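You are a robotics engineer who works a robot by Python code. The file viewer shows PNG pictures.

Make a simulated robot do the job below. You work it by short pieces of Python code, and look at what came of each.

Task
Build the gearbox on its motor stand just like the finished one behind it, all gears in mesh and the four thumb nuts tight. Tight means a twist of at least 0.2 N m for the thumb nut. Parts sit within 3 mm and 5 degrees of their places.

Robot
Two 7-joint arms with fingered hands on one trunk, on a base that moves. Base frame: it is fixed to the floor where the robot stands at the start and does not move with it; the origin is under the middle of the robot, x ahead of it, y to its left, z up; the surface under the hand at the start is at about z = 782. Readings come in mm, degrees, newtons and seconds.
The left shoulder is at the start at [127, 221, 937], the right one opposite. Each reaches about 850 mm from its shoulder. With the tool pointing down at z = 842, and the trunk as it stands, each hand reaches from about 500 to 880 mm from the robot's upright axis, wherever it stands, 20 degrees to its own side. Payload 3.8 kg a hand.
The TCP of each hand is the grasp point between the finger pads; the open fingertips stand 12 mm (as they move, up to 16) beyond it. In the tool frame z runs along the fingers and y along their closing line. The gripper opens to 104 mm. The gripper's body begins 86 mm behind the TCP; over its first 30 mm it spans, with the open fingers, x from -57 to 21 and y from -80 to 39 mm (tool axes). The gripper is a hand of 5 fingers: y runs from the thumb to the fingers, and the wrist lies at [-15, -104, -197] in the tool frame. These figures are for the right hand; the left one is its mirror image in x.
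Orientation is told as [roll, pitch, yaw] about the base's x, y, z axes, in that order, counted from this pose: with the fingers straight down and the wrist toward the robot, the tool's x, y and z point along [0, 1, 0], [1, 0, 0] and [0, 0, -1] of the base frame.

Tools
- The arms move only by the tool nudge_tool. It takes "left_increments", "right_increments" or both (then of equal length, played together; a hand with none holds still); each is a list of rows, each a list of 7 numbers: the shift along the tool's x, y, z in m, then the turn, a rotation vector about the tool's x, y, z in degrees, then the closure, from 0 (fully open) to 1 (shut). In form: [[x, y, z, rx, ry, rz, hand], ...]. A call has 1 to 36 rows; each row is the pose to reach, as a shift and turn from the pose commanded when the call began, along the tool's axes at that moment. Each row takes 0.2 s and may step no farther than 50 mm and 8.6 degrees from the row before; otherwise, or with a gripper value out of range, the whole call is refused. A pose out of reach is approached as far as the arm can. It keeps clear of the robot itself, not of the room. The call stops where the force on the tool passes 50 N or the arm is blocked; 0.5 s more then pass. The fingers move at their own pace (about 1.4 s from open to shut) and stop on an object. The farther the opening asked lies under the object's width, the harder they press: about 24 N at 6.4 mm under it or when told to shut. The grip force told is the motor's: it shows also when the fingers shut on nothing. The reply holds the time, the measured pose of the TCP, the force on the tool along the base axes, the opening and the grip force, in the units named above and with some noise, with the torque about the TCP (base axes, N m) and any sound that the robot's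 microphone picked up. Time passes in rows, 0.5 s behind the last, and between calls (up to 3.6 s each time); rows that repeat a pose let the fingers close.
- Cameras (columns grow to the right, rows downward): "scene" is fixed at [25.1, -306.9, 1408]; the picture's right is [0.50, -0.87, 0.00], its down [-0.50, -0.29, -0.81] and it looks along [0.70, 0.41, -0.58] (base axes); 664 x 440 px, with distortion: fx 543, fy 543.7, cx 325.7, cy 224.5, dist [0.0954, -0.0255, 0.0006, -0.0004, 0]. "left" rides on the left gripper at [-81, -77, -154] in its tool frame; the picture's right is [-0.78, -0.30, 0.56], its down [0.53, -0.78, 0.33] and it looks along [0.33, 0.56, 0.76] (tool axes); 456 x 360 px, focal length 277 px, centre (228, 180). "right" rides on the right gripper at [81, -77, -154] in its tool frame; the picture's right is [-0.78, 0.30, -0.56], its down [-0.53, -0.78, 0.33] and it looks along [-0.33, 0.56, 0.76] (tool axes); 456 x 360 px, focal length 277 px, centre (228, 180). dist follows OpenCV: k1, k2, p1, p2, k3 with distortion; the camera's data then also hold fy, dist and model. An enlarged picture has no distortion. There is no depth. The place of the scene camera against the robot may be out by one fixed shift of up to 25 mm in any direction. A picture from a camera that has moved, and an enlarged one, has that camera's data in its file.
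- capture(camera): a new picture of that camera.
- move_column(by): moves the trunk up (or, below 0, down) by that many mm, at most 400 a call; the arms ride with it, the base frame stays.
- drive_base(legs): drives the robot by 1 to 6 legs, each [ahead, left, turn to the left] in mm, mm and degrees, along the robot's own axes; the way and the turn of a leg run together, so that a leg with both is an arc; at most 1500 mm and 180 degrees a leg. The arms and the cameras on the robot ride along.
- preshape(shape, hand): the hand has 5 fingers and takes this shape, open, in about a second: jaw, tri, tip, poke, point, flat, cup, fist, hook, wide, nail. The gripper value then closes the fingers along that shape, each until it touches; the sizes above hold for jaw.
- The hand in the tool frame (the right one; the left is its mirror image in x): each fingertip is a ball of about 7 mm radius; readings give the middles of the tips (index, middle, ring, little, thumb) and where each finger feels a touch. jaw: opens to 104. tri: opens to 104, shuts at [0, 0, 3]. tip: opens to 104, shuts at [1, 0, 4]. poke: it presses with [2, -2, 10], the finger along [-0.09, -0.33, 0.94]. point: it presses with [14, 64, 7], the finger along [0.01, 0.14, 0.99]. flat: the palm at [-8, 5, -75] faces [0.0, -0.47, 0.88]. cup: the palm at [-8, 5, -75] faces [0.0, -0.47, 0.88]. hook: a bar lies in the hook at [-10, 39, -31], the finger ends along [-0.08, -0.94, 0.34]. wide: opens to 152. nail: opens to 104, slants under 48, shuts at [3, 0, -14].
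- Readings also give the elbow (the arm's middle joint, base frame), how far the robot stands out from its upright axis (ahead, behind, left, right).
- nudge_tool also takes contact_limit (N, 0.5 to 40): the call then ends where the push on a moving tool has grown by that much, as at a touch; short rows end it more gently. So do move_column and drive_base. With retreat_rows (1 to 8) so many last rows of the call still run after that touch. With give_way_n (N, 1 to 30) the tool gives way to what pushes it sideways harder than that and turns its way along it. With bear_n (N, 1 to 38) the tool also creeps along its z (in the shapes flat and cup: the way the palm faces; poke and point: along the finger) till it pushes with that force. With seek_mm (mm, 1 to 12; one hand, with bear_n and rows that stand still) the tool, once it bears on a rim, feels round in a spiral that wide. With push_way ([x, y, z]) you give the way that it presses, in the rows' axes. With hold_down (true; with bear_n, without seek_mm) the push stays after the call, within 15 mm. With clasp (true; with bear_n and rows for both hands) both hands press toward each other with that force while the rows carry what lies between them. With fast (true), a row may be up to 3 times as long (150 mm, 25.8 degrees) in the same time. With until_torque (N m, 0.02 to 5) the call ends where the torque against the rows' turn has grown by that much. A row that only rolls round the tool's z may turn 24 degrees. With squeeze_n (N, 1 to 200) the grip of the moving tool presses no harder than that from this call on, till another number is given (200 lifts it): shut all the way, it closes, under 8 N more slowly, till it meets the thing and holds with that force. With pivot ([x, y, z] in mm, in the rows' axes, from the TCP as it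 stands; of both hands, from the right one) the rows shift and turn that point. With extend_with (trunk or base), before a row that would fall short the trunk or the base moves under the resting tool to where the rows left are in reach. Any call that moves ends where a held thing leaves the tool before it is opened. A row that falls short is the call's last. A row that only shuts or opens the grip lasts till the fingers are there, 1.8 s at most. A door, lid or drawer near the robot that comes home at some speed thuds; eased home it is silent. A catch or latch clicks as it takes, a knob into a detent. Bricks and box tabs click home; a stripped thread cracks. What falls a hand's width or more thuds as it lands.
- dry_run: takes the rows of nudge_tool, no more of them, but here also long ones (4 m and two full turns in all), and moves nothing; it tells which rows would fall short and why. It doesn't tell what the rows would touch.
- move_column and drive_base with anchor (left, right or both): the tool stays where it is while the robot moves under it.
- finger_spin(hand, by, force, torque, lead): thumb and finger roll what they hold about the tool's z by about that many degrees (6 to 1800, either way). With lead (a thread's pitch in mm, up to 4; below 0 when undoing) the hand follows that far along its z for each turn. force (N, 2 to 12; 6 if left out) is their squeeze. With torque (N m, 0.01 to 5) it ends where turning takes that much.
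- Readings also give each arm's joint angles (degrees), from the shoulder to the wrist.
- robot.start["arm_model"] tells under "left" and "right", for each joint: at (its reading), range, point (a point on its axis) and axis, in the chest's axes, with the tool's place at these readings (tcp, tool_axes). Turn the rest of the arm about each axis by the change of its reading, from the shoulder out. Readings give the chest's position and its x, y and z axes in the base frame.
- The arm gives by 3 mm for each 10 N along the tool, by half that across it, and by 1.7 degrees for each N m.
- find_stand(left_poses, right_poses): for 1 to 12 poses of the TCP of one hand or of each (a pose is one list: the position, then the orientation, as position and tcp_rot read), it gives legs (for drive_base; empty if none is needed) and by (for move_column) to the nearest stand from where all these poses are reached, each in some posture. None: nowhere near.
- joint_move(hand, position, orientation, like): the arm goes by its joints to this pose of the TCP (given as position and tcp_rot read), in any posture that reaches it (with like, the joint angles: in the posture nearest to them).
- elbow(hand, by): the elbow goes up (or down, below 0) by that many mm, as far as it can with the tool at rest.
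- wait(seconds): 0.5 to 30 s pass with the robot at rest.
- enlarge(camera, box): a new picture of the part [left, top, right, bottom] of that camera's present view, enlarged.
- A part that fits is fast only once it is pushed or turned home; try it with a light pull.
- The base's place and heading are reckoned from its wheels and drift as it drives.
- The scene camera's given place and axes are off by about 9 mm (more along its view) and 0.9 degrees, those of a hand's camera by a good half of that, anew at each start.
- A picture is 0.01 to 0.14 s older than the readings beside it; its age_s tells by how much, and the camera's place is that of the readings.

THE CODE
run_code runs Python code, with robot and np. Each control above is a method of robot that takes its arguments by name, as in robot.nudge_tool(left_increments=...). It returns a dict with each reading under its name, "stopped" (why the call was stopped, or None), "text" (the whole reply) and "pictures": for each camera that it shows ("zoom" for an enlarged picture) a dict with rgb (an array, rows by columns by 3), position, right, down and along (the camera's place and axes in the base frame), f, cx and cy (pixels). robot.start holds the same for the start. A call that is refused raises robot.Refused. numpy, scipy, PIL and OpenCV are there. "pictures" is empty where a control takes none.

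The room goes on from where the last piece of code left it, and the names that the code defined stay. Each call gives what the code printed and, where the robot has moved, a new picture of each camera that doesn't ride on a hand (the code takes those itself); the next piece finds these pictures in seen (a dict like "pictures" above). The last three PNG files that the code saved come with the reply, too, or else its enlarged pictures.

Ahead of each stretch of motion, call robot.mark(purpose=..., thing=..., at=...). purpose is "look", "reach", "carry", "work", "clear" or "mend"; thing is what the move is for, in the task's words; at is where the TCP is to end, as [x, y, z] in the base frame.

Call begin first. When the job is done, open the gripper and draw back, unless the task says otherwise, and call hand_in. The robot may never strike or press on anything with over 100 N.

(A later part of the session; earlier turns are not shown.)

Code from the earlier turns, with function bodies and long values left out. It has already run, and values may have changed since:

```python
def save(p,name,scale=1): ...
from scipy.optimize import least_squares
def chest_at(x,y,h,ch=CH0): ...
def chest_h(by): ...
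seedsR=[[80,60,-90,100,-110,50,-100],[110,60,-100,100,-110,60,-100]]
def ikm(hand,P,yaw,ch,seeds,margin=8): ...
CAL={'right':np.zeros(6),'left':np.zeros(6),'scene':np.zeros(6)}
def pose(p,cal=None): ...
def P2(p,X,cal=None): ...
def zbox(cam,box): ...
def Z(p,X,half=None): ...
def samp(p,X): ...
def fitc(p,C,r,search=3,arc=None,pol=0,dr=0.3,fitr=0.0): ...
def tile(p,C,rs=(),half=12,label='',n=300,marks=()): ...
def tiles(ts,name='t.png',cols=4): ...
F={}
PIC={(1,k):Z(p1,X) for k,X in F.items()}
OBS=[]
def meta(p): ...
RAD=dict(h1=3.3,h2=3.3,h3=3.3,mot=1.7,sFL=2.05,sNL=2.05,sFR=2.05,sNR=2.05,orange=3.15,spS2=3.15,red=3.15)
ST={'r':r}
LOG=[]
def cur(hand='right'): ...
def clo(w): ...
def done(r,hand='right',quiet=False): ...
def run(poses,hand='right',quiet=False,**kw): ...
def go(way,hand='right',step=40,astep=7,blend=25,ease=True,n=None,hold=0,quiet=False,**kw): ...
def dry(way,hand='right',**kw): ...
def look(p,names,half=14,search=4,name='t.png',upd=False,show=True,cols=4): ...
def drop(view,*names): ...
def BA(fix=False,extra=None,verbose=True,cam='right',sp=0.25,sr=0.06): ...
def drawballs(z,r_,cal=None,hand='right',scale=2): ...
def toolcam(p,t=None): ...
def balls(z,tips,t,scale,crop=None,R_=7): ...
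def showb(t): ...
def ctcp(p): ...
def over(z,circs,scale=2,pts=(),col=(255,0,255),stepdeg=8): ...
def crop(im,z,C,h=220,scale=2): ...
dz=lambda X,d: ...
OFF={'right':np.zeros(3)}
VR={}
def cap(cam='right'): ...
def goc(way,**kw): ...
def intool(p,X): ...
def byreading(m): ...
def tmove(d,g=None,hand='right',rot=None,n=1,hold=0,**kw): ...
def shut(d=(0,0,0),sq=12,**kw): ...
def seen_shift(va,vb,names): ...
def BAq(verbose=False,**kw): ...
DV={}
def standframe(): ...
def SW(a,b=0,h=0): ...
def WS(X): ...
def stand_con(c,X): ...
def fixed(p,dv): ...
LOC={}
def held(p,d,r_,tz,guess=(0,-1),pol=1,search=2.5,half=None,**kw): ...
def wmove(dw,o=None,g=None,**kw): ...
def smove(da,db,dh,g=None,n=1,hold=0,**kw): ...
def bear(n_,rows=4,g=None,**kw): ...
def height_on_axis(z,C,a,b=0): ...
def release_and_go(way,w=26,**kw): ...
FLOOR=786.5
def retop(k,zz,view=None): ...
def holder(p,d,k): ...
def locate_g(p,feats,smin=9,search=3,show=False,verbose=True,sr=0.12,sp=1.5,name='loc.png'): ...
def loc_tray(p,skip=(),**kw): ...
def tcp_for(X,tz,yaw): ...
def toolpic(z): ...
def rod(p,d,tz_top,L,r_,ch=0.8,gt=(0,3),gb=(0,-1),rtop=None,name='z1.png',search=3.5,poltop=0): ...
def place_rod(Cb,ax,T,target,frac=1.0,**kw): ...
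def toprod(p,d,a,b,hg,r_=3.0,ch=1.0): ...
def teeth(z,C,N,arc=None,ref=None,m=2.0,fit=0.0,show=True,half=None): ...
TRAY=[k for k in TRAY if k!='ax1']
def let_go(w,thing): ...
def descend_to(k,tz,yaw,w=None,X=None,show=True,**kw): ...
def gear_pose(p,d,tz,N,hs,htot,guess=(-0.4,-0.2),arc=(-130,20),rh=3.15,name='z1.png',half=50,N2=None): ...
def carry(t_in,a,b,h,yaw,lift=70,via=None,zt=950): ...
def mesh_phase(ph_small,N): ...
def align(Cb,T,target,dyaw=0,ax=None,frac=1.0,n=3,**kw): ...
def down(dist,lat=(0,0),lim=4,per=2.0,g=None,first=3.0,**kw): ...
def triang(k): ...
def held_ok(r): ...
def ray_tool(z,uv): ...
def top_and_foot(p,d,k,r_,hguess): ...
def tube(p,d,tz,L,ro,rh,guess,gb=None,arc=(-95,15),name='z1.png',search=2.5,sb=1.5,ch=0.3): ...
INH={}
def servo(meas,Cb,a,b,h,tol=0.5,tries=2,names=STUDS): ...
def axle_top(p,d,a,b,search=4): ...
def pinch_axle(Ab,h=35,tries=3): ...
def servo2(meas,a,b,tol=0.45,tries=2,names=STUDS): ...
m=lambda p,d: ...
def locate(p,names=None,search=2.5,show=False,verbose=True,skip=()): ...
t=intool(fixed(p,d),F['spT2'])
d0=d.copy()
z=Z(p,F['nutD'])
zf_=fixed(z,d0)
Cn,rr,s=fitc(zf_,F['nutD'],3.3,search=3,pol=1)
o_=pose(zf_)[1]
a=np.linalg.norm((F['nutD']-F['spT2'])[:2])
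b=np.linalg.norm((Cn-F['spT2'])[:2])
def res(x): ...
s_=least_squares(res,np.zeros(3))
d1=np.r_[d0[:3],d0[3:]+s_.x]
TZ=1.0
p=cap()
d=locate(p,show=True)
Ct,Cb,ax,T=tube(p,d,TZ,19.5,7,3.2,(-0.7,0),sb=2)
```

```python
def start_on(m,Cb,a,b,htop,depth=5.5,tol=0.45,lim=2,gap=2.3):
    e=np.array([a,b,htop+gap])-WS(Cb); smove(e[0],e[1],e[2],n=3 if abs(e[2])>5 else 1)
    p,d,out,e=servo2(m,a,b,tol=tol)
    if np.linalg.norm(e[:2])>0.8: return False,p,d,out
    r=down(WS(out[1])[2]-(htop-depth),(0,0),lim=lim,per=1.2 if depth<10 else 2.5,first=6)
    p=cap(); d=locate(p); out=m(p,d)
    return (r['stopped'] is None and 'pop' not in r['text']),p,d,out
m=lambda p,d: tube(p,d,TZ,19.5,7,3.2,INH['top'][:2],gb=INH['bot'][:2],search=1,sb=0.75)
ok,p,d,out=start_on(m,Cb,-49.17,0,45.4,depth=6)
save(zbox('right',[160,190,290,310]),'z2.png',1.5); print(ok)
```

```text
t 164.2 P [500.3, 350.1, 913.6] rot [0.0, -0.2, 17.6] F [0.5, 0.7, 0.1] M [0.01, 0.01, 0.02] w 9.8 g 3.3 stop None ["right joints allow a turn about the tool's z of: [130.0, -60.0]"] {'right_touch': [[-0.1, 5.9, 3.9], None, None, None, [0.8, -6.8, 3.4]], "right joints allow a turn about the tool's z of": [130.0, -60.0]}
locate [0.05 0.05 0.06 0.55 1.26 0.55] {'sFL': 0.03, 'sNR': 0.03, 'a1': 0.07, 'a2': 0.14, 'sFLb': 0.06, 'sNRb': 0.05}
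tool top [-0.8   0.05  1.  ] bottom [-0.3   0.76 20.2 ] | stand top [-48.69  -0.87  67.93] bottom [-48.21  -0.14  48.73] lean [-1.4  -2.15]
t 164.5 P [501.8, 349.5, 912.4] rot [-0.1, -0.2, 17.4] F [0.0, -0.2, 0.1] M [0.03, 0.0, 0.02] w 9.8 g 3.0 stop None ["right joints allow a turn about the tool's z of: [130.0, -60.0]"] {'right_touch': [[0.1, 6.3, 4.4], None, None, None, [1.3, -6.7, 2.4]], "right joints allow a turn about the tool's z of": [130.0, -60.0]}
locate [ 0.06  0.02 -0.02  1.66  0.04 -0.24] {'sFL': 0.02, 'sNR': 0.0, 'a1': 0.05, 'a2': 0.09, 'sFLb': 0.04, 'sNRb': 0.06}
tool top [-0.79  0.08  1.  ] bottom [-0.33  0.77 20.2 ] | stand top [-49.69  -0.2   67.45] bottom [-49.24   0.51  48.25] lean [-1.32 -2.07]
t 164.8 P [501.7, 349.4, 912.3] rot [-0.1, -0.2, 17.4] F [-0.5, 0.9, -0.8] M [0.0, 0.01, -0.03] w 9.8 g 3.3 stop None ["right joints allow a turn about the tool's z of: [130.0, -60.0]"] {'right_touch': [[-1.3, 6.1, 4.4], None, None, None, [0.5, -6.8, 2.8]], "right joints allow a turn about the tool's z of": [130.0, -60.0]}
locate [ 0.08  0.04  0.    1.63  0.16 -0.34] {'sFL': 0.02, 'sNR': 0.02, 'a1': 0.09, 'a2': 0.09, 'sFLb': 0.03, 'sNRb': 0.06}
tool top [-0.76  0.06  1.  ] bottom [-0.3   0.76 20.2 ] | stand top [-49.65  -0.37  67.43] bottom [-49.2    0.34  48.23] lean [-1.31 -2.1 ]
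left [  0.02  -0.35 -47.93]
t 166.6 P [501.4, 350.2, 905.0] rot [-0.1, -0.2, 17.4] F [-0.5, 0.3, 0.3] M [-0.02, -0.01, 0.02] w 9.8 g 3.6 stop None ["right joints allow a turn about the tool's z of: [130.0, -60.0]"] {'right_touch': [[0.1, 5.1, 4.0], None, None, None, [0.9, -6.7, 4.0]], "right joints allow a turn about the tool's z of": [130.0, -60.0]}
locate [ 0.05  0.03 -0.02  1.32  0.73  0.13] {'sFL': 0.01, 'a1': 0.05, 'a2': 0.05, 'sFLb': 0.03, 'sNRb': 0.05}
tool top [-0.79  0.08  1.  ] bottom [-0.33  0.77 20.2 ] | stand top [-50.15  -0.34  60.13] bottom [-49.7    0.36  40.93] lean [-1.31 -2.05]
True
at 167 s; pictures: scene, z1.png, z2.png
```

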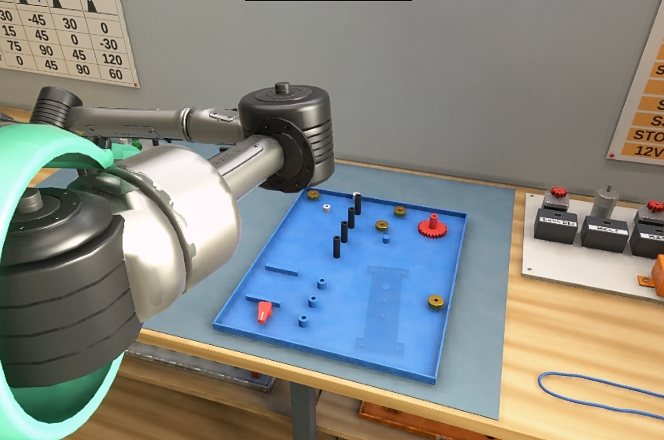

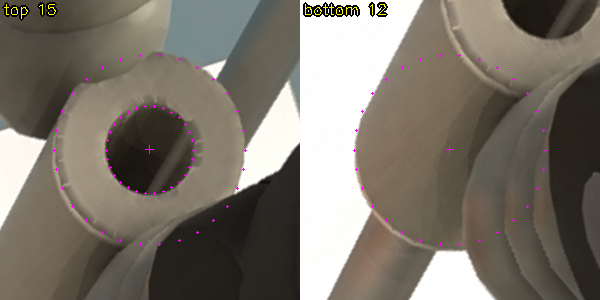

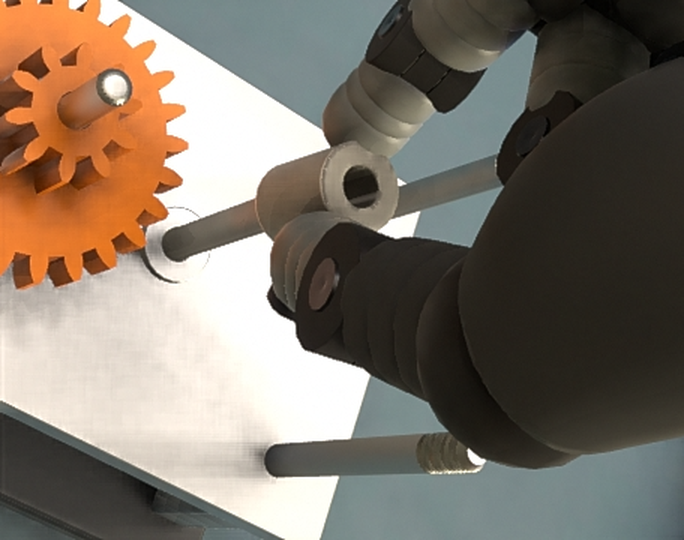

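```python
let_go(24,"tall spacer")
p=cap(); d=locate(p); A3,t3=axle_top(p,d,-49.17,0,search=2)
z=fixed(Z(p,SW(-49.17,0,19.5)),d); C,_,s=fitc(z,SW(-49.17,0,19.3),7,search=2,arc=(-95,60)); print('spacer top',height_on_axis(z,C,-49.17))
z=fixed(Z(p,SW(-13.17,0,25),half=45),d); pho,co,to=teeth(z,SW(-13.17,0,28.9),10,fit=0.6,arc=(-130,100)); phO,cO,tO=teeth(z,SW(-13.17,0,18),24,fit=0.6,arc=(-130,100)); print(pho,WS(co),phO,WS(cO),'red needs',mesh_phase(pho,26))
zr=PIC['red']; phR,cR,tR=teeth(zr,np.r_[F['red'][:2],FLOOR+8],26,fit=0.8); print('red',phR,cR-F['red']); tiles([to,tO,tR],'z1.png')
save(zbox('right',[130,175,290,325]),'z2.png',1.5)
for by in (140,110):
    ch=chest_at(16.9,137.6,27.9,chest_h(by)); print(by,ch[0])
    for nm,P_ in [('red',[847,-66,815]),('spT1',[866,105,806]),('nutB',[865,8,800]),('nutA',[833,189,800]),('nutAhi',[833,189,880]),('sl1',[830,84,825]),('plate',[615,-80,797]),('platehi',[615,-80,900]),('nutD',[657,-144,800]),('ptr',[500,88,800]),('sNR',[489,310,900]),('sNRhi',[489,310,950]),('sNL',[438,472,900])]:
        ok={y:ikm('right',P_,y,ch,seedsR,margin=6) for y in range(-75,121,15)}; print('  ',nm,[y for y in ok if ok[y] is not None])
```

```text
t 168.1 P [501.5, 350.3, 904.6] rot [-0.1, -0.2, 17.4] F [-0.4, -0.1, 0.6] M [0.03, 0.02, 0.02] w 23.2 g 0.0 stop None ["right joints allow a turn about the tool's z of: [130.0, -60.0]"] {'right_mean force': [0.08, 0.04, -0.01], "right joints allow a turn about the tool's z of": [130.0, -60.0]}
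locate [ 0.02  0.04 -0.07  1.22  0.6   0.16] {'sFL': 0.03, 'a1': 0.12, 'a2': 0.93, 'sFLb': 0.08, 'sFRb': 0.05, 'sNRb': 0.04, 'a3': 0.04}
axle top [-49.18  -0.03  44.4 ] 14.5
spacer top [-49.01   0.16  19.8 ]
35.25 [-13.29   0.38  28.9 ] 9.6875 [-13.23   0.19  18.  ] red needs 3.749999999999986
red 0.0 [  0.8   -0.4  -27.16]
140 [  47.86  153.99 1112.34]
   red [-60, -45, -30, -15, 0]
   spT1 [-30, -15, 0, 15]
   nutB [-45, -30, -15, 0]
   nutA [-30, -15, 0, 15]
   nutAhi [-30, -15, 0, 15]
   sl1 [-60, -45, -30, -15, 0, 15]
   plate [-75, -60, -45, -30, -15, 0, 15, 30, 45, 60, 75, 90, 105, 120]
   platehi [-75, -60, -45, -30, -15, 0, 15, 60, 75, 90]
   nutD [-75, -60, -45, -30, -15, 0, 15, 45, 60, 75, 90, 105, 120]
   ptr [-75, -60, -45, -30, 60, 75, 90]
   sNR [-75, -60, -45, -30, -15, 0, 15, 30, 45, 60, 75]
   sNRhi [-75, -60, -45, -30, -15, 0, 15, 30, 45, 60, 75]
   sNL [-30, -15, 0, 15, 30, 45, 60, 75]
110 [  59.31  160.06 1079.27]
   red [-75, -60, -45, -30, -15, 0]
   spT1 [-45, -30, -15, 0, 15]
   nutB [-60, -45, -30, -15, 0, 15]
   nutA [-45, -30, -15, 0, 15, 30]
   nutAhi [-45, -30, -15, 0, 15, 30]
   sl1 [-60, -45, -30, -15, 0, 15]
   plate [-75, -60, -45, -30, -15, 0, 15, 45, 60, 75, 90, 105]
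   platehi [-75, -45, -30, -15, 0, 15]
   nutD [-75, -60, -45, -30, -15, 0, 15, 45, 60, 75, 90, 105, 120]
   ptr [-75, -60, -45, 75, 90]
   sNR [-75, -60, -45, -30, -15, 0, 15, 30, 45, 60, 75]
   sNRhi [-75, -60, -45, -30, -15, 0, 15, 30, 45, 60, 75]
   sNL [-30, -15, 0, 15, 30, 45, 60, 75]
at 168 s; pictures: scene, z1.png, z2.png
```

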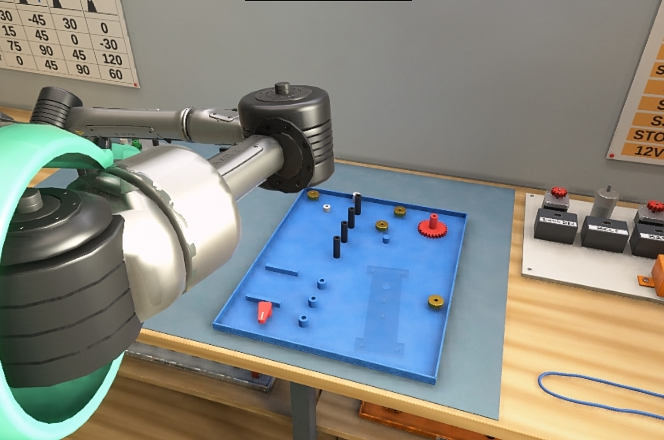

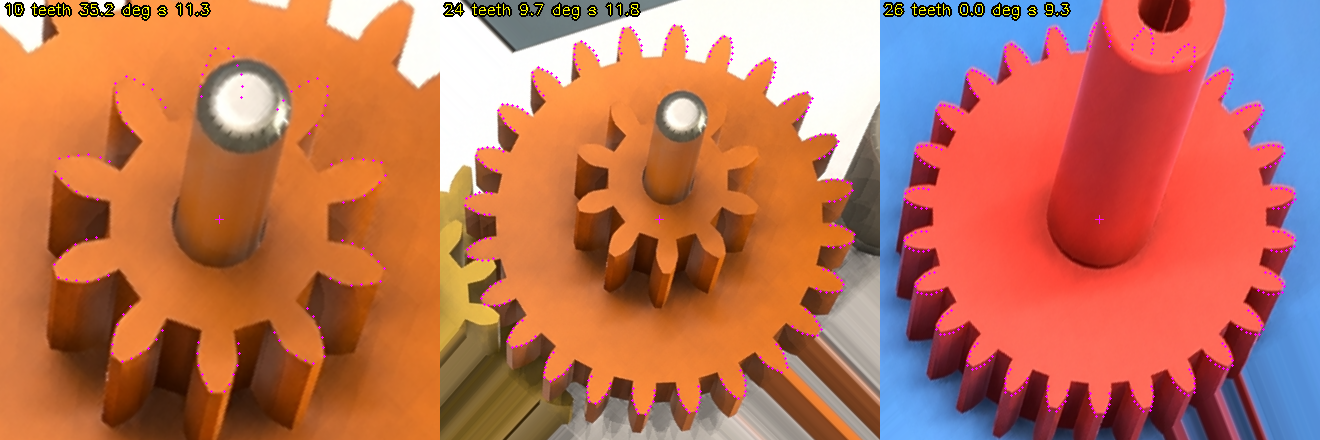

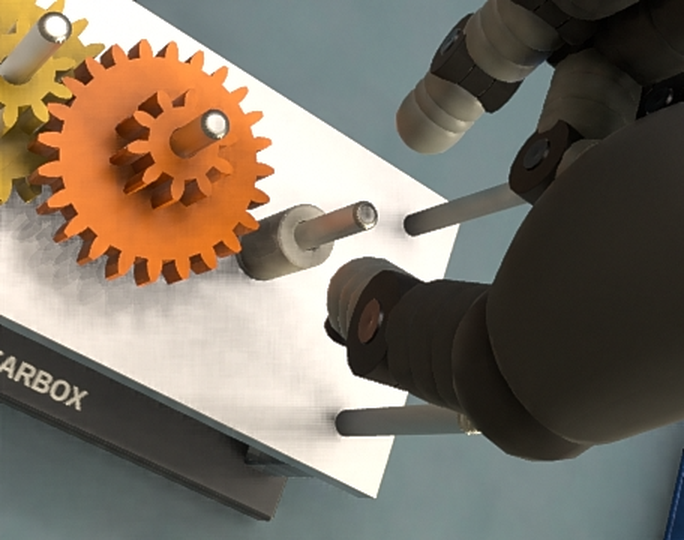

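```python
YA=-14; PINCH=np.array([0.5,-0.6,0]); T=tcp_for(F['red'],-8,YA)
robot.mark(purpose="reach",thing="red gear",at=T.tolist())
P0=cur()[0]-OFF['right']; way=[(P0+[0,0,40],None),([620,200,950],5,clo(26)),([800,-35,945],YA)]
dry(way,blend=40)
r=goc(way,blend=40)
r=done(robot.move_column(by=-60,anchor='left')); print(r['chest position'],r['trunk travel left (down, up)'],r['left_position'])
p=cap(); d=loc_tray(p,search=4); save(p,'R.png',2)
```

```text
every row is in reach
right fingertips at the last pose, as now bent (base frame): [[818.0, -41.0, 940.0], [794.0, -44.0, 992.0], [788.0, -59.0, 1000.0], [783.0, -71.0, 1007.0], [780.0, -32.0, 941.0]]
t 171.5 P [796.2, -38.7, 941.6] rot [0.2, 0.3, -13.7] F [0.0, 0.1, 0.7] M [-0.02, 0.01, 0.0] w 25.4 g 0.1 stop None ["right joints allow a turn about the tool's z of: [60.0, -30.0]"] {"right joints allow a turn about the tool's z of": [60.0, -30.0]}
t 173.2 P [799.2, -38.9, 882.5] rot [-0.1, 0.2, -14.0] F [-0.2, 0.1, 0.8] M [0.01, 0.01, -0.02] w 25.4 g 0.0 stop None [] {}
[35.9, 149.4, 1115.5] [-189.0, 267.0] [291.1, 616.9, 1041.4]
locate [-0.09 -0.1   0.08  0.84  0.04  0.41] {'nutB': 0.14, 'nutC': 0.26, 'spT1': 0.15, 'sl1': 0.06, 'sl2': 0.03, 'sl3': 0.54, 'red': 0.93}
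at 173 s; pictures: scene, R.png
```

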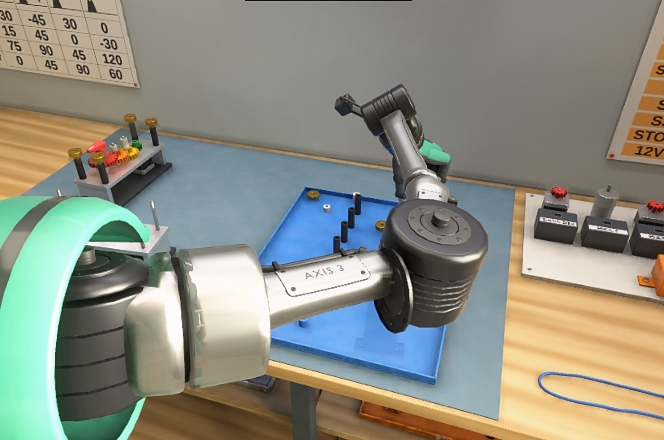

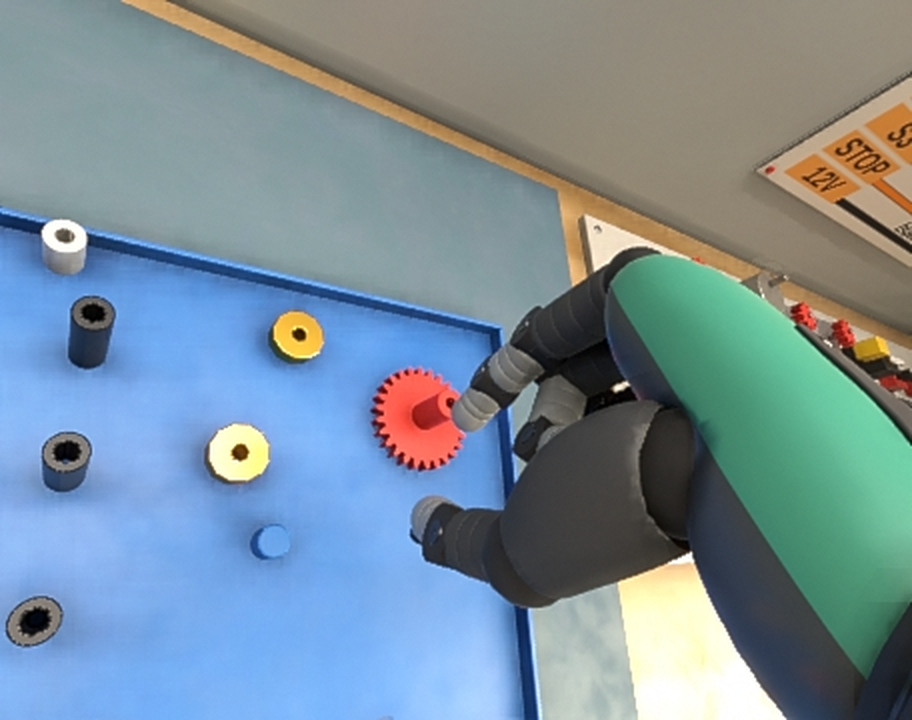

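```python
NUTD=F['nutD'].copy()
o=look(p,['nutB','nutC','spT1','sl1','sl2','sl3'],search=3,show=False); pr1=p
r=goc([(T+[0,0,32],YA)],step=25)
p=cap(); o=look(p,['nutB','nutC','spT1','sl1','sl2','red'],search=4,cols=6)
OBS[:]=[o_ for o_ in OBS if not(o_[0]=='red' and o_[1]['view']==1) and not(o_[0]=='spS2' and o_[1]['view']==1)]
def floor_con(c,X):
    e=list(stand_con(c,X))
    for k,zz in dict(nutA=799.4,nutB=799.4,nutC=799.4,sl1=828.4,sl2=828.4,sl3=828.4,sl4=828.4,spT1=806.1,spS1=796.2,yellow=805.4).items(): e.append((X[k][2]-zz)/0.2)
    e+=list((X['sl3'][:2]-[736.28,63.57])/0.2)
    return e
Fold={k:v.copy() for k,v in F.items()}
c,X,dv=BA(fix=True,extra=floor_con,verbose=False,sp=0.8,sr=0.1)
for k in('nutA','nutB','nutC','spS1','spT1','sl1','sl2','sl3','sl4','red'): print(k,X[k],X[k]-Fold[k]); F[k]=X[k].copy()
d=dv[p['view']]; DV[p['view']]=d; OFF['right']=np.array(r['right_position'])-ctcp(fixed(p,d))[0]; print(d,OFF)
zr=fixed(Z(p,F['red']-[0,0,25],half=56),d)
for hh in(8,9): phR,cR,tR=teeth(zr,np.r_[F['red'][:2],FLOOR+hh],26,fit=0.8,arc=(-130,30)); print('red',hh,phR,cR-F['red'])
save(tR,'z1.png')
```

```text
nutB [865.86   8.69 799.4 ] d [0.27 0.48 0.  ] r 3.45 s 17.0
nutC [804.54  18.85 799.32] d [-0.01  0.48  0.  ] r 3.70 s 17.9
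spT1 [865.69 106.03 806.28] d [-0.19  0.48  0.  ] r 3.20 s 20.1
sl1 [830.24  84.16 828.37] d [-0.02  0.52  0.  ] r 3.50 s 12.5
sl2 [783.29  74.17 828.4 ] d [0.1  0.56 0.  ] r 3.55 s 13.6
sl3 [736.22  64.09 828.42] d [-0.06  0.52  0.  ] r 3.55 s 13.9
t 174.7 P [846.4, -68.7, 845.4] rot [0.4, 0.2, -14.0] F [-0.8, -0.2, 0.1] M [-0.02, -0.02, -0.03] w 25.4 g 0.1 stop None ["right joints allow a turn about the tool's z of: [50.0, -20.0]"] {"right joints allow a turn about the tool's z of": [50.0, -20.0]}
nutB [866.41   7.23 799.4 ] d [ 0.82 -0.98  0.  ] r 3.75 s 17.5
nutC [805.07  17.51 799.32] d [ 0.52 -0.86  0.  ] r 3.75 s 19.0
red [849.38 -67.45 821.66] d [ 1.94 -0.94  0.  ] r 3.15 s 15.1
nutA [832.9  189.17 799.36] [-0.03  0.    0.02]
nutB [865.89   8.15 799.33] [ 0.3  -0.06 -0.07]
nutC [804.57  18.38 799.35] [0.03 0.01 0.03]
spS1 [809.26 143.39 796.26] [ 0.04  0.   -0.07]
spT1 [865.86 105.55 806.22] [-0.02 -0.   -0.07]
sl1 [830.29  83.66 828.38] [0.03 0.01 0.01]
sl2 [783.34  73.67 828.35] [ 0.15  0.06 -0.05]
sl3 [736.27  63.61 828.45] [-0.01  0.04  0.03]
sl4 [689.28  53.56 828.4 ] [0.05 0.04 0.  ]
red [849.1  -66.79 820.91] [ 1.66 -0.27 -0.75]
[ 0.   -0.06 -0.01 -0.75  0.19 -0.31] {'right': array([-1.75, -2.62, -1.26])}
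red 8 0.0 [  0.    -0.2  -26.41]
red 9 0.2884615384615385 [ -0.2    0.2  -25.41]
at 175 s; pictures: scene, t.png, z1.png
```

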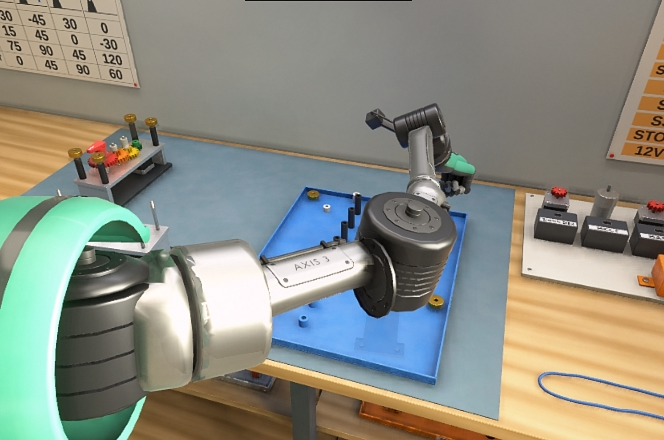

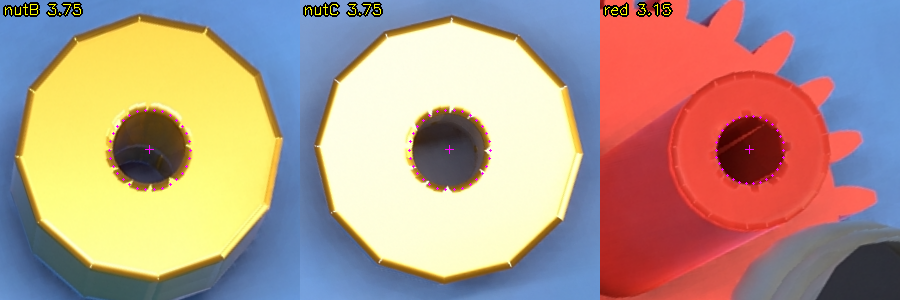

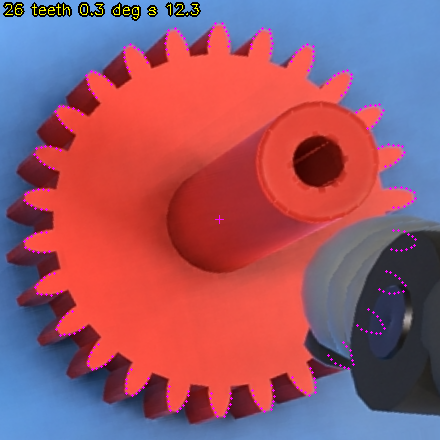

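```python
F['nutD']=NUTD
def center_and_shut(k,tz,yaw,sq,tolx=0.6,skip=(),w=None,X=None,**kw):
    X=F[k] if X is None else X
    r=goc([(tcp_for(X,tz,yaw),yaw,None if w is None else clo(w))],step=15,**kw)
    for i in range(3):
        p=cap(); d=loc_tray(p,skip=skip); t=intool(fixed(p,d),X); e=t-PINCH-[0,0,tz]; print(k,'in tool',t)
        if abs(e[0])<tolx and abs(e[1])<1.6 and abs(e[2])<1.3: break
        if i==2 or np.linalg.norm(e)>5: 
            if abs(e[0])>1.0 or np.linalg.norm(e)>2.5: return None,p,d,t
            break
        tmove(0.8*e)
    r=shut(sq=sq); return r,p,d,t
r,p0,d,t=center_and_shut('red',-8,YA,4); TZ=t[2]
p=cap(); g1=gear_pose(p,d,TZ,26,26.1,34.4,guess=(0.5,-0.8),half=58)
save(zbox('right',[150,175,310,315]),'z2.png',1.5)
```

```text
t 175.9 P [848.5, -71.4, 810.8] rot [0.0, -0.3, -13.9] F [-0.3, 0.2, 0.4] M [0.01, 0.01, 0.01] w 25.4 g 0.0 stop None ["right joints allow a turn about the tool's z of: [40.0, -20.0]"] {"right joints allow a turn about the tool's z of": [40.0, -20.0]}
locate [-0.03 -0.   -0.09 -0.93  1.14 -0.43] {'nutB': 0.5, 'nutC': 0.74, 'red': 0.08}
red in tool [ 2.25 -1.13 -9.63]
t 176.5 P [849.7, -69.9, 811.5] rot [0.0, -0.3, -13.9] F [0.1, 0.1, 0.9] M [0.04, 0.01, 0.01] w 25.4 g 0.2 stop None ["right joints allow a turn about the tool's z of: [40.0, -20.0]"] {"right joints allow a turn about the tool's z of": [40.0, -20.0]}
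locate [ 0.01  0.   -0.   -0.07 -0.07  1.21] {'nutB': 0.1, 'nutC': 0.06, 'red': 1.16}
red in tool [ -0.08  -1.3  -10.37]
t 177.1 P [847.6, -69.1, 814.2] rot [-0.1, -0.3, -13.9] F [0.4, 0.3, 0.1] M [0.0, 0.0, 0.03] w 25.4 g 0.1 stop None ["right joints allow a turn about the tool's z of: [40.0, -20.0]"] {"right joints allow a turn about the tool's z of": [40.0, -20.0]}
locate [-0.03  0.01 -0.08 -0.43  1.68  0.75] {'nutB': 0.45, 'nutC': 0.74, 'red': 0.06}
red in tool [ 0.66  0.18 -6.22]
t 178.2 P [847.7, -69.4, 813.9] rot [-0.1, -0.3, -13.9] F [-0.3, -0.7, 0.4] M [0.01, -0.02, 0.03] w 12.8 g 3.8 stop None ["right joints allow a turn about the tool's z of: [40.0, -20.0]"] {'right_mean force': [0.05, -0.06, 0.34], 'right_touch': [[0.5, 8.6, 3.7], None, None, None, [2.2, -7.2, 2.6]], "right joints allow a turn about the tool's z of": [40.0, -20.0]}
tool top [ 0.62  0.35 -6.22] wheel [ 0.66  0.55 19.88] phase 6.92 | stand top [-552.86  203.87  -24.95] bottom [-553.02  204.12  -59.35] lean [ 0.27 -0.42] yaw -13.22
at 178 s; pictures: scene, z1.png, z2.png
```

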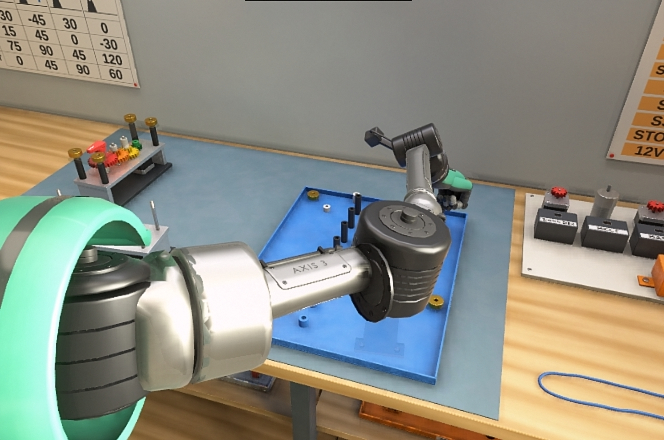

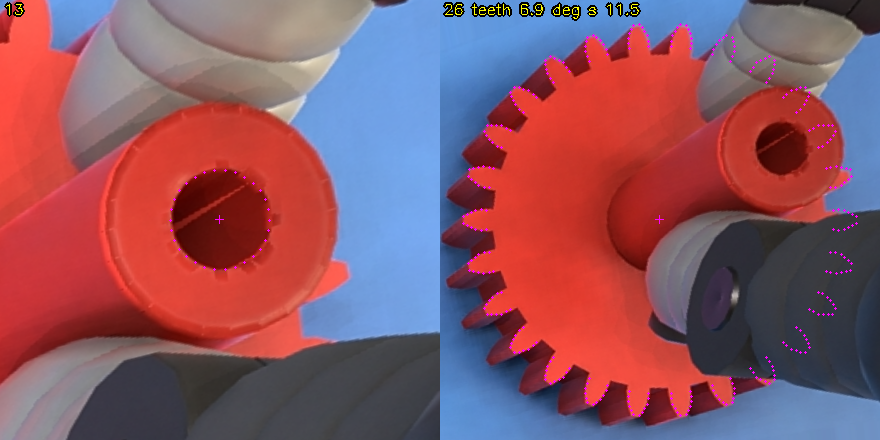

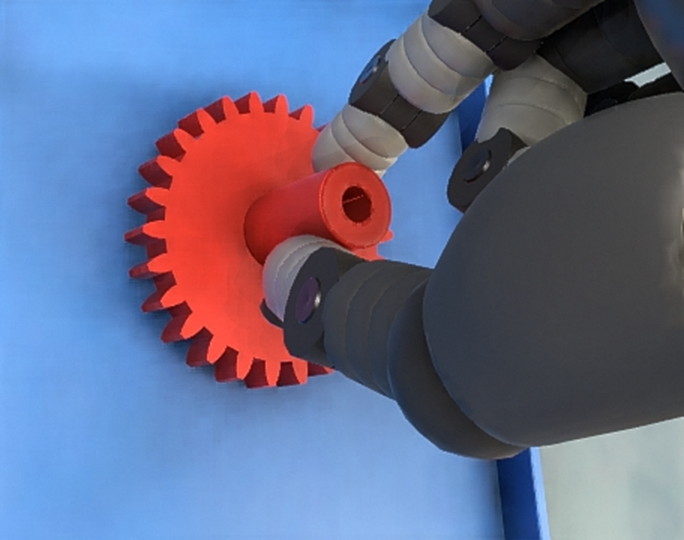

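```python
_fitc=fitc
def loc_tray(p,skip=(),search=3,show=False,verbose=True,smin=10.5):
    obs=[];ts=[]
    for k in TRAY:
        if k in skip: continue
        X=F[k]; uv=P2(p,X)
        if not(12<uv[0]<444 and 12<uv[1]<348): continue
        z=Z(p,X)
        if k[:3]=='nut': C,rr,s=fitc(z,X,3.5,search=search,pol=1,fitr=0.25)
        else: C,rr,s=fitc(z,X,RAD[k],search=search,pol=1,fitr=0.0)
        ts.append(tile(z,C,[rr],half=13,label='%s %.0f'%(k,s),n=200))
        if s>=(13 if k[:3]=='nut' else smin): obs.append((k,X,meta(z),P2(z,C)))
    def res(d,det=False):
        e=[]
        for k,X,m,uv in obs: e+=list((P2(m,X,CAL['right']+d)-uv)/m['f']*np.linalg.norm(X-m['position'])/0.12)
        if det: return np.array(e).reshape(-1,2)*0.12
        return np.r_[e,d[:3]/0.1,d[3:]/1.1]
    d=least_squares(res,np.zeros(6),loss='soft_l1',f_scale=2).x
    d=least_squares(res,d,loss='cauchy',f_scale=3).x
    if verbose: print('locate',d,{o[0]:round(float(np.linalg.norm(e)),2) for o,e in zip(obs,res(d,True))} if obs else 'NONE')
    if show and ts: tiles(ts,'loc.png',6)
    LOC[p['view']]=d; DV[p['view']]=d; OFF['right']=np.array(ST['r']['right_position'])-ctcp(fixed(p,d))[0]
    return d
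d=loc_tray(p,skip=['red'],show=True); print(OFF); TZ=intool(fixed(p,d),F['red'])[2]; print(TZ)
g1=gear_pose(p,d,TZ,26,26.1,34.4,guess=(0.5,-0.8),half=58)
```

```text
locate [-0.03 -0.01 -0.01 -0.27  1.41 -0.43] {'nutB': 0.01, 'nutC': 0.01}
{'right': array([-0.79, -2.27, -1.6 ])}
-5.416764053520544
tool top [ 0.17  0.8  -5.41] wheel [ 0.36  0.75 20.69] phase 6.63 | stand top [-552.83  203.9   -24.73] bottom [-552.64  204.    -59.13] lean [-0.31 -0.17] yaw -13.27
at 178 s; pictures: loc.png, z1.png
```

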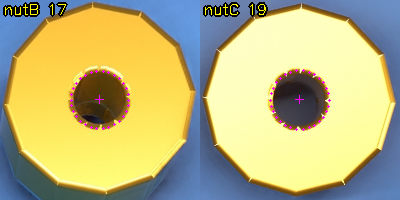

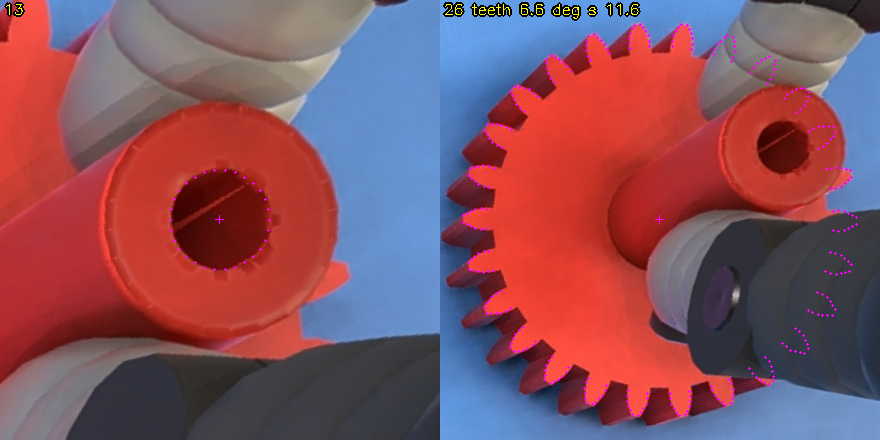

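```python
TZ=-5.6; TRAY.remove('red')
robot.mark(purpose="carry",thing="red gear onto the third axle",at=SW(-49.4,-0.8,69).tolist())
r=carry([0.4,0.7,TZ+34.4],-49.17,0,45.4+16,10.8,lift=75,zt=950)
p=cap(); d=locate(p,show=True)
Ct,Cb,ax,T,ph=gear_pose(p,d,TZ,26,26.1,34.4,guess=(0.3,0.7),half=58)
z=fixed(Z(p,SW(-13.17,0,27)),d); pho,co,to=teeth(z,SW(-13.17,0,28.9),10,fit=0.6,arc=(-130,100)); print(pho,WS(co),'need',mesh_phase(pho,26),'have',ph)
save(zbox('right',[130,175,300,325]),'z2.png',1.5)
```

```text
t 182.3 P [503.5, 348.6, 935.9] rot [0.0, 0.1, 10.7] F [0.2, -0.3, -0.2] M [0.0, 0.01, -0.03] w 5.6 g 3.7 stop None ["right joints allow a turn about the tool's z of: [280.0, -70.0]"] {'right_touch': [[-0.1, 8.0, 5.0], None, None, None, [0.9, -7.2, 3.8]], "right joints allow a turn about the tool's z of": [280.0, -70.0]}
locate [ 0.03  0.07  0.14  1.39 -0.7   0.31] {'sFL': 0.04, 'sFR': 0.02, 'sNR': 0.04, 'a1': 0.14, 'a2': 0.14, 'sFLb': 0.13, 'sNRb': 0.08}
tool top [ 0.95  0.51 -5.6 ] wheel [ 1.15 -0.47 20.5 ] phase 3.75 | stand top [-49.04   1.79  96.15] bottom [-48.68   0.36  61.78] lean [-0.6   2.39] yaw 11.30
35.25 [-13.23   0.19  28.9 ] need 3.749999999999986 have 3.7500000000000004
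at 182 s; pictures: scene, loc.png, z1.png, z2.png
```

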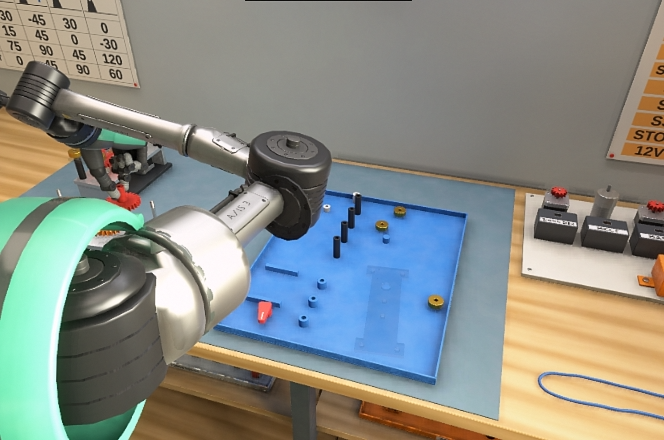

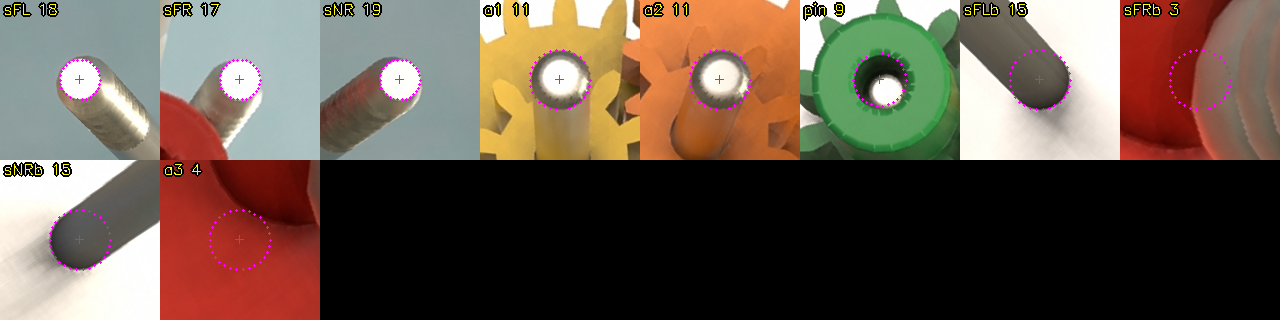

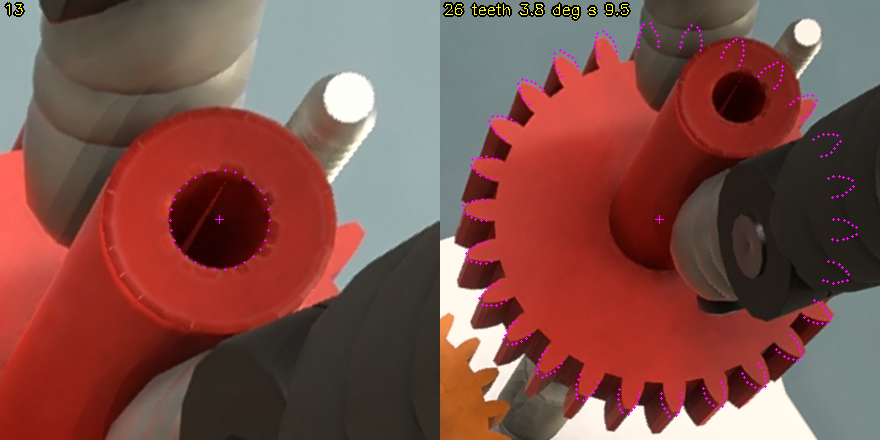

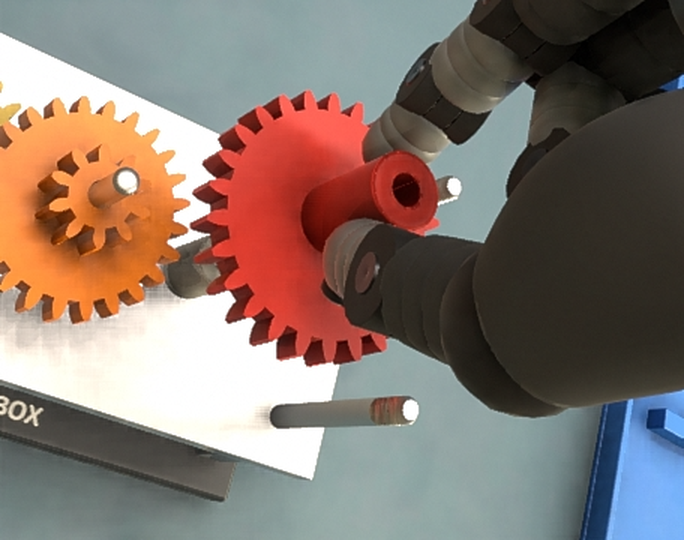

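```python
r=align(Cb,T,SW(-49.17,0,48.2),0,ax=ax,n=4)
def red_pose(p,d):
    out=gear_pose(p,d,TZ,26,26.1,34.4,guess=(0.95,0.5),half=58)
    Ct,Cb,ax,T,ph=out; Xw=Ct-ax*26.1; z=fixed(Z(p,Xw),d); Ch,_,s=fitc(z,Xw,7.5,search=1.0,arc=(-90,20)); print('  hub foot',WS(Ch),'wheel',WS(Xw),round(s,1))
    return out
p=cap(); d=locate(p); Ct,Cb,ax,T,ph=red_pose(p,d)
```

```text
t 183.5 P [503.2, 348.4, 922.4] rot [-0.2, -2.1, 10.7] F [0.1, -0.5, -0.6] M [0.01, 0.0, 0.02] w 5.6 g 3.7 stop None ["right joints allow a turn about the tool's z of: [290.0, -70.0]"] {'right_touch': [[0.8, 8.0, 5.3], None, None, None, [1.0, -6.7, 3.5]], "right joints allow a turn about the tool's z of": [290.0, -70.0]}
locate [ 0.02  0.07  0.09  0.41  0.23 -0.01] {'sFL': 0.01, 'sFR': 0.03, 'sNR': 0.03, 'a1': 0.04, 'a2': 0.98, 'sFLb': 0.03, 'sNRb': 0.06}
tool top [ 0.97  0.48 -5.6 ] wheel [ 0.97 -0.53 20.46] phase 3.17 | stand top [-48.78   0.15  82.61] bottom [-48.91  -0.02  48.21] lean [0.22 0.29] yaw 11.27
  hub foot [-49.02   0.26  56.51] wheel [-48.88   0.02  56.51] 7.5
at 184 s; pictures: scene, z1.png
```

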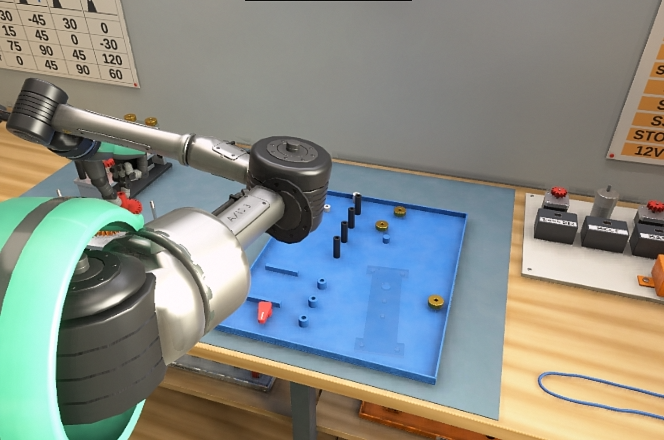

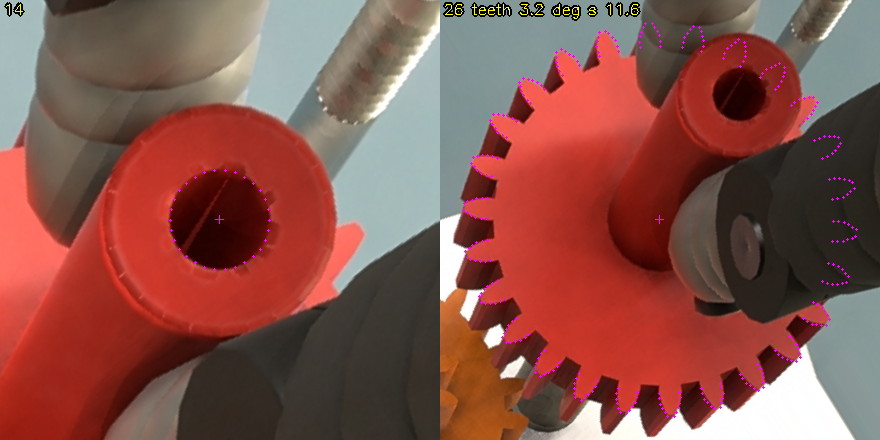

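```python
r=down(WS(Cb)[2]-38.5,(0,0),lim=2,per=1.2,first=10)
p=cap(); d=locate(p); out=red_pose(p,d)
if r['stopped'] is None and 'pop' not in r['text']:
    let_go(26,"red gear")
    p=cap(); d=locate(p,skip=['a3'])
    z=fixed(Z(p,SW(-49.17,0,54)),d); C,_,s=fitc(z,SW(-49.17,0,54),3.15,search=7,pol=1); print('hub top',height_on_axis(z,C,-49.17),s)
save(zbox('right',[110,175,300,335]),'z2.png',2)
```

```text
t 185.8 P [502.3, 349.6, 911.3] rot [-0.3, -2.1, 10.7] F [-0.5, 0.0, -0.4] M [-0.03, 0.02, 0.0] w 3.9 g 3.9 stop None ["right joints allow a turn about the tool's z of: [290.0, -70.0]"] {'right_touch': [[0.0, 7.4, 5.2], None, None, None, [2.1, -6.8, 3.7]], "right joints allow a turn about the tool's z of": [290.0, -70.0]}
locate [ 0.04  0.04 -0.01  0.38  0.53  1.53] {'sFL': 0.02, 'sNR': 0.01, 'a1': 0.18, 'a2': 0.85, 'sFLb': 0.1, 'sNRb': 0.07}
tool top [ 1.7  -0.01 -5.62] wheel [ 0.96 -1.38 20.44] phase 12.40 | stand top [-47.29   0.22  72.15] bottom [-48.39  -0.61  37.78] lean [1.82 1.39] yaw 11.28
  hub foot [-48.56   0.22  46.07] wheel [-48.12  -0.41  46.07] 7.6
t 187.5 P [502.4, 349.6, 911.5] rot [-0.2, -2.1, 10.7] F [-1.0, 0.0, 0.4] M [0.01, -0.04, 0.0] w 25.0 g 0.1 stop None ["right joints allow a turn about the tool's z of: [290.0, -70.0]"] {'right_mean force': [0.08, -0.01, -0.34], "right joints allow a turn about the tool's z of": [290.0, -70.0]}
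locate [0.07 0.06 0.01 0.4  0.78 1.44] {'sFL': 0.04, 'a1': 0.14, 'a2': 0.82, 'sFLb': 0.15, 'sNRb': 0.07}
hub top [-49.55  -0.48  63.21] 14.783434
at 188 s; pictures: scene, z1.png, z2.png
```

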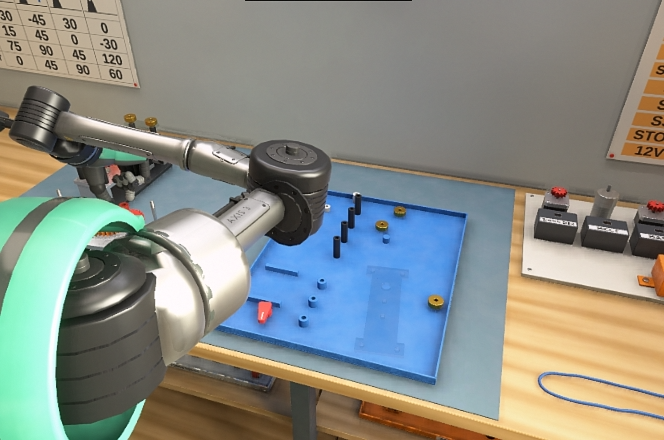

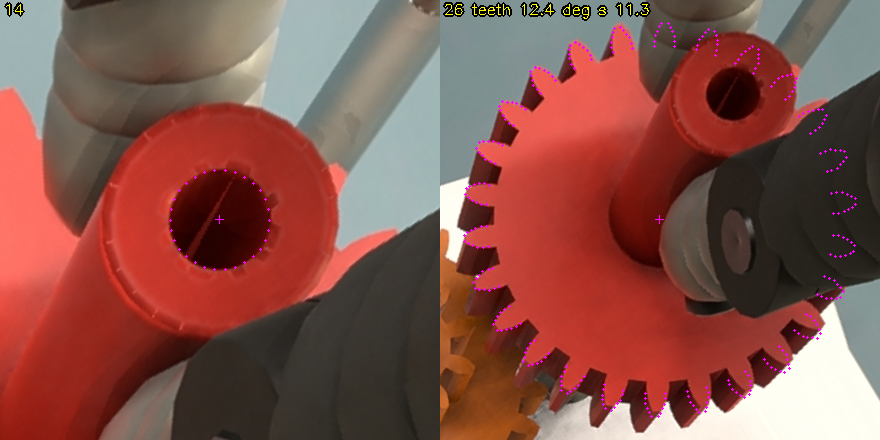

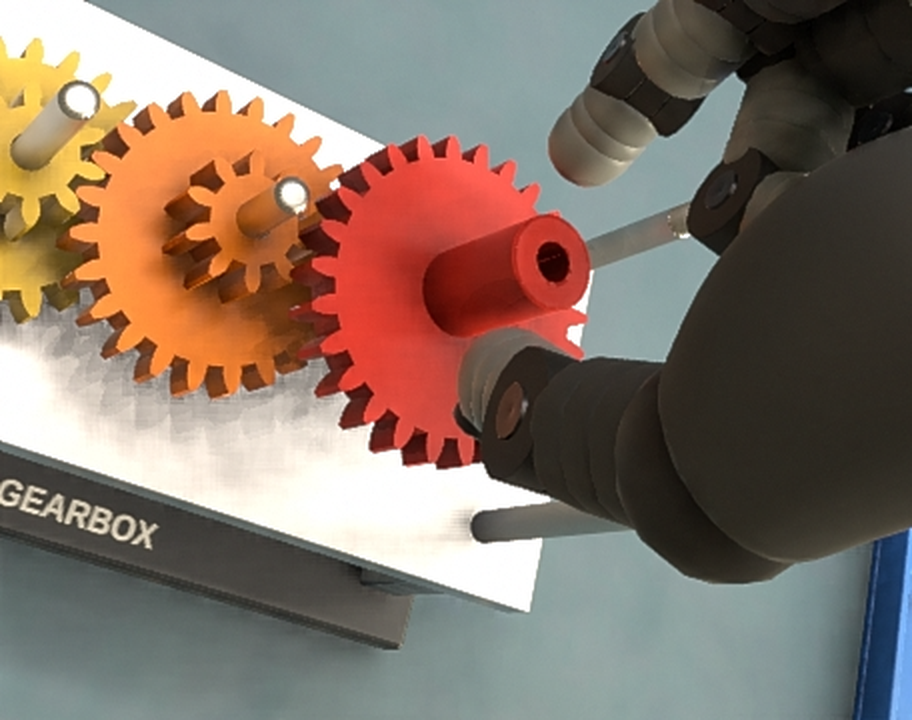

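```python
z=fixed(Z(p,SW(-45,0,38),half=60),d); phR,cR,tR=teeth(z,SW(-49.17,0,37.2),26,fit=1.0,arc=(-130,20))
z2=fixed(Z(p,SW(-20,0,30)),d); pho,co,to=teeth(z2,SW(-13.17,0,28.9),10,fit=0.6,arc=(-130,60)); print(phR,WS(cR),pho,WS(co),'need',mesh_phase(pho,26))
tiles([tR,to],'z1.png'); print(r['right_fingertips'],ST['r']['right_fingertips'],WS(ctcp(fixed(p,d))[0]))
```

```text
9.230769230769232 [-48.79   0.12  37.2 ] 35.25 [-13.48   0.32  28.9 ] need 3.749999999999986
[[0.8, 12.2, 5.2], [-7.7, -3.6, -54.5], [-24.2, -6.2, -61.9], [-37.3, -6.7, -68.0], [0.8, -13.3, 4.4]] [[-0.7, 19.0, 4.1], [-8.2, -4.5, -48.1], [-24.9, -5.7, -56.2], [-36.3, -9.5, -62.2], [-0.8, -20.7, 2.7]] [-49.02   0.26  66.68]
at 188 s; pictures: z1.png
```

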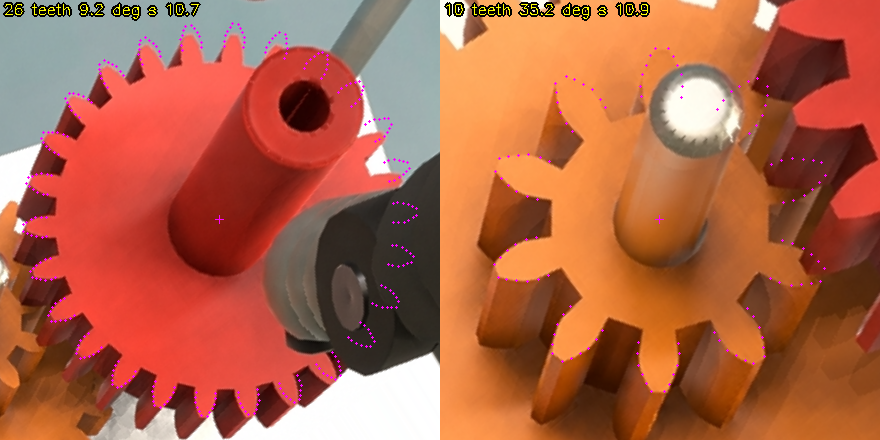

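```python
robot.mark(purpose="mend",thing="red gear (turn it into mesh)",at=SW(-27,-21,48).tolist())
Rt=ctcp(fixed(p,d))[1]; tip=np.array([-0.3,19.3,4.1])
def tcp_for_tip(a,b,hbottom): return SW(a,b,hbottom+7.2)-Rt@tip
T0=ctcp(fixed(p,d))[0]; T1=tcp_for_tip(-29.5,-1.5,37.3+2.5); w0=WS(T0); w1=WS(T1); print(w0,w1)
way=[SW(w1[0],w0[1],w0[2]+1),SW(w1[0],w1[1],w0[2]-3),T1]
r=goc([(x,None) for x in way],step=12,blend=7)
p=cap(); d=locate(p,skip=['a3','a2']); T0,Rt=ctcp(fixed(p,d)); print('tip ball',WS(T0+Rt@tip),r['right_fingertips'])
save(zbox('right',[150,165,320,325]),'z2.png',2)
```

```text
[-49.02   0.26  66.68] [-27.08 -20.78  50.46]
t 189.3 P [476.0, 362.3, 894.6] rot [-0.3, -2.1, 10.7] F [0.0, 0.4, -1.7] M [0.02, 0.0, -0.01] w 24.7 g 0.1 stop None ["right joints allow a turn about the tool's z of: [280.0, -70.0]"] {"right joints allow a turn about the tool's z of": [280.0, -70.0]}
locate [-0.05  0.1   0.06 -0.34 -1.32  0.94] {'sFL': 0.05, 'sNL': 0.06, 'a1': 0.18, 'sFLb': 0.07, 'sNLb': 0.1}
tip ball [-31.13  -2.1   46.75] [[-0.7, 19.0, 4.1], [-9.5, -3.7, -47.5], [-25.3, -6.2, -56.2], [-36.4, -7.8, -61.7], [-0.8, -20.7, 2.7]]
at 189 s; pictures: scene, z2.png
```

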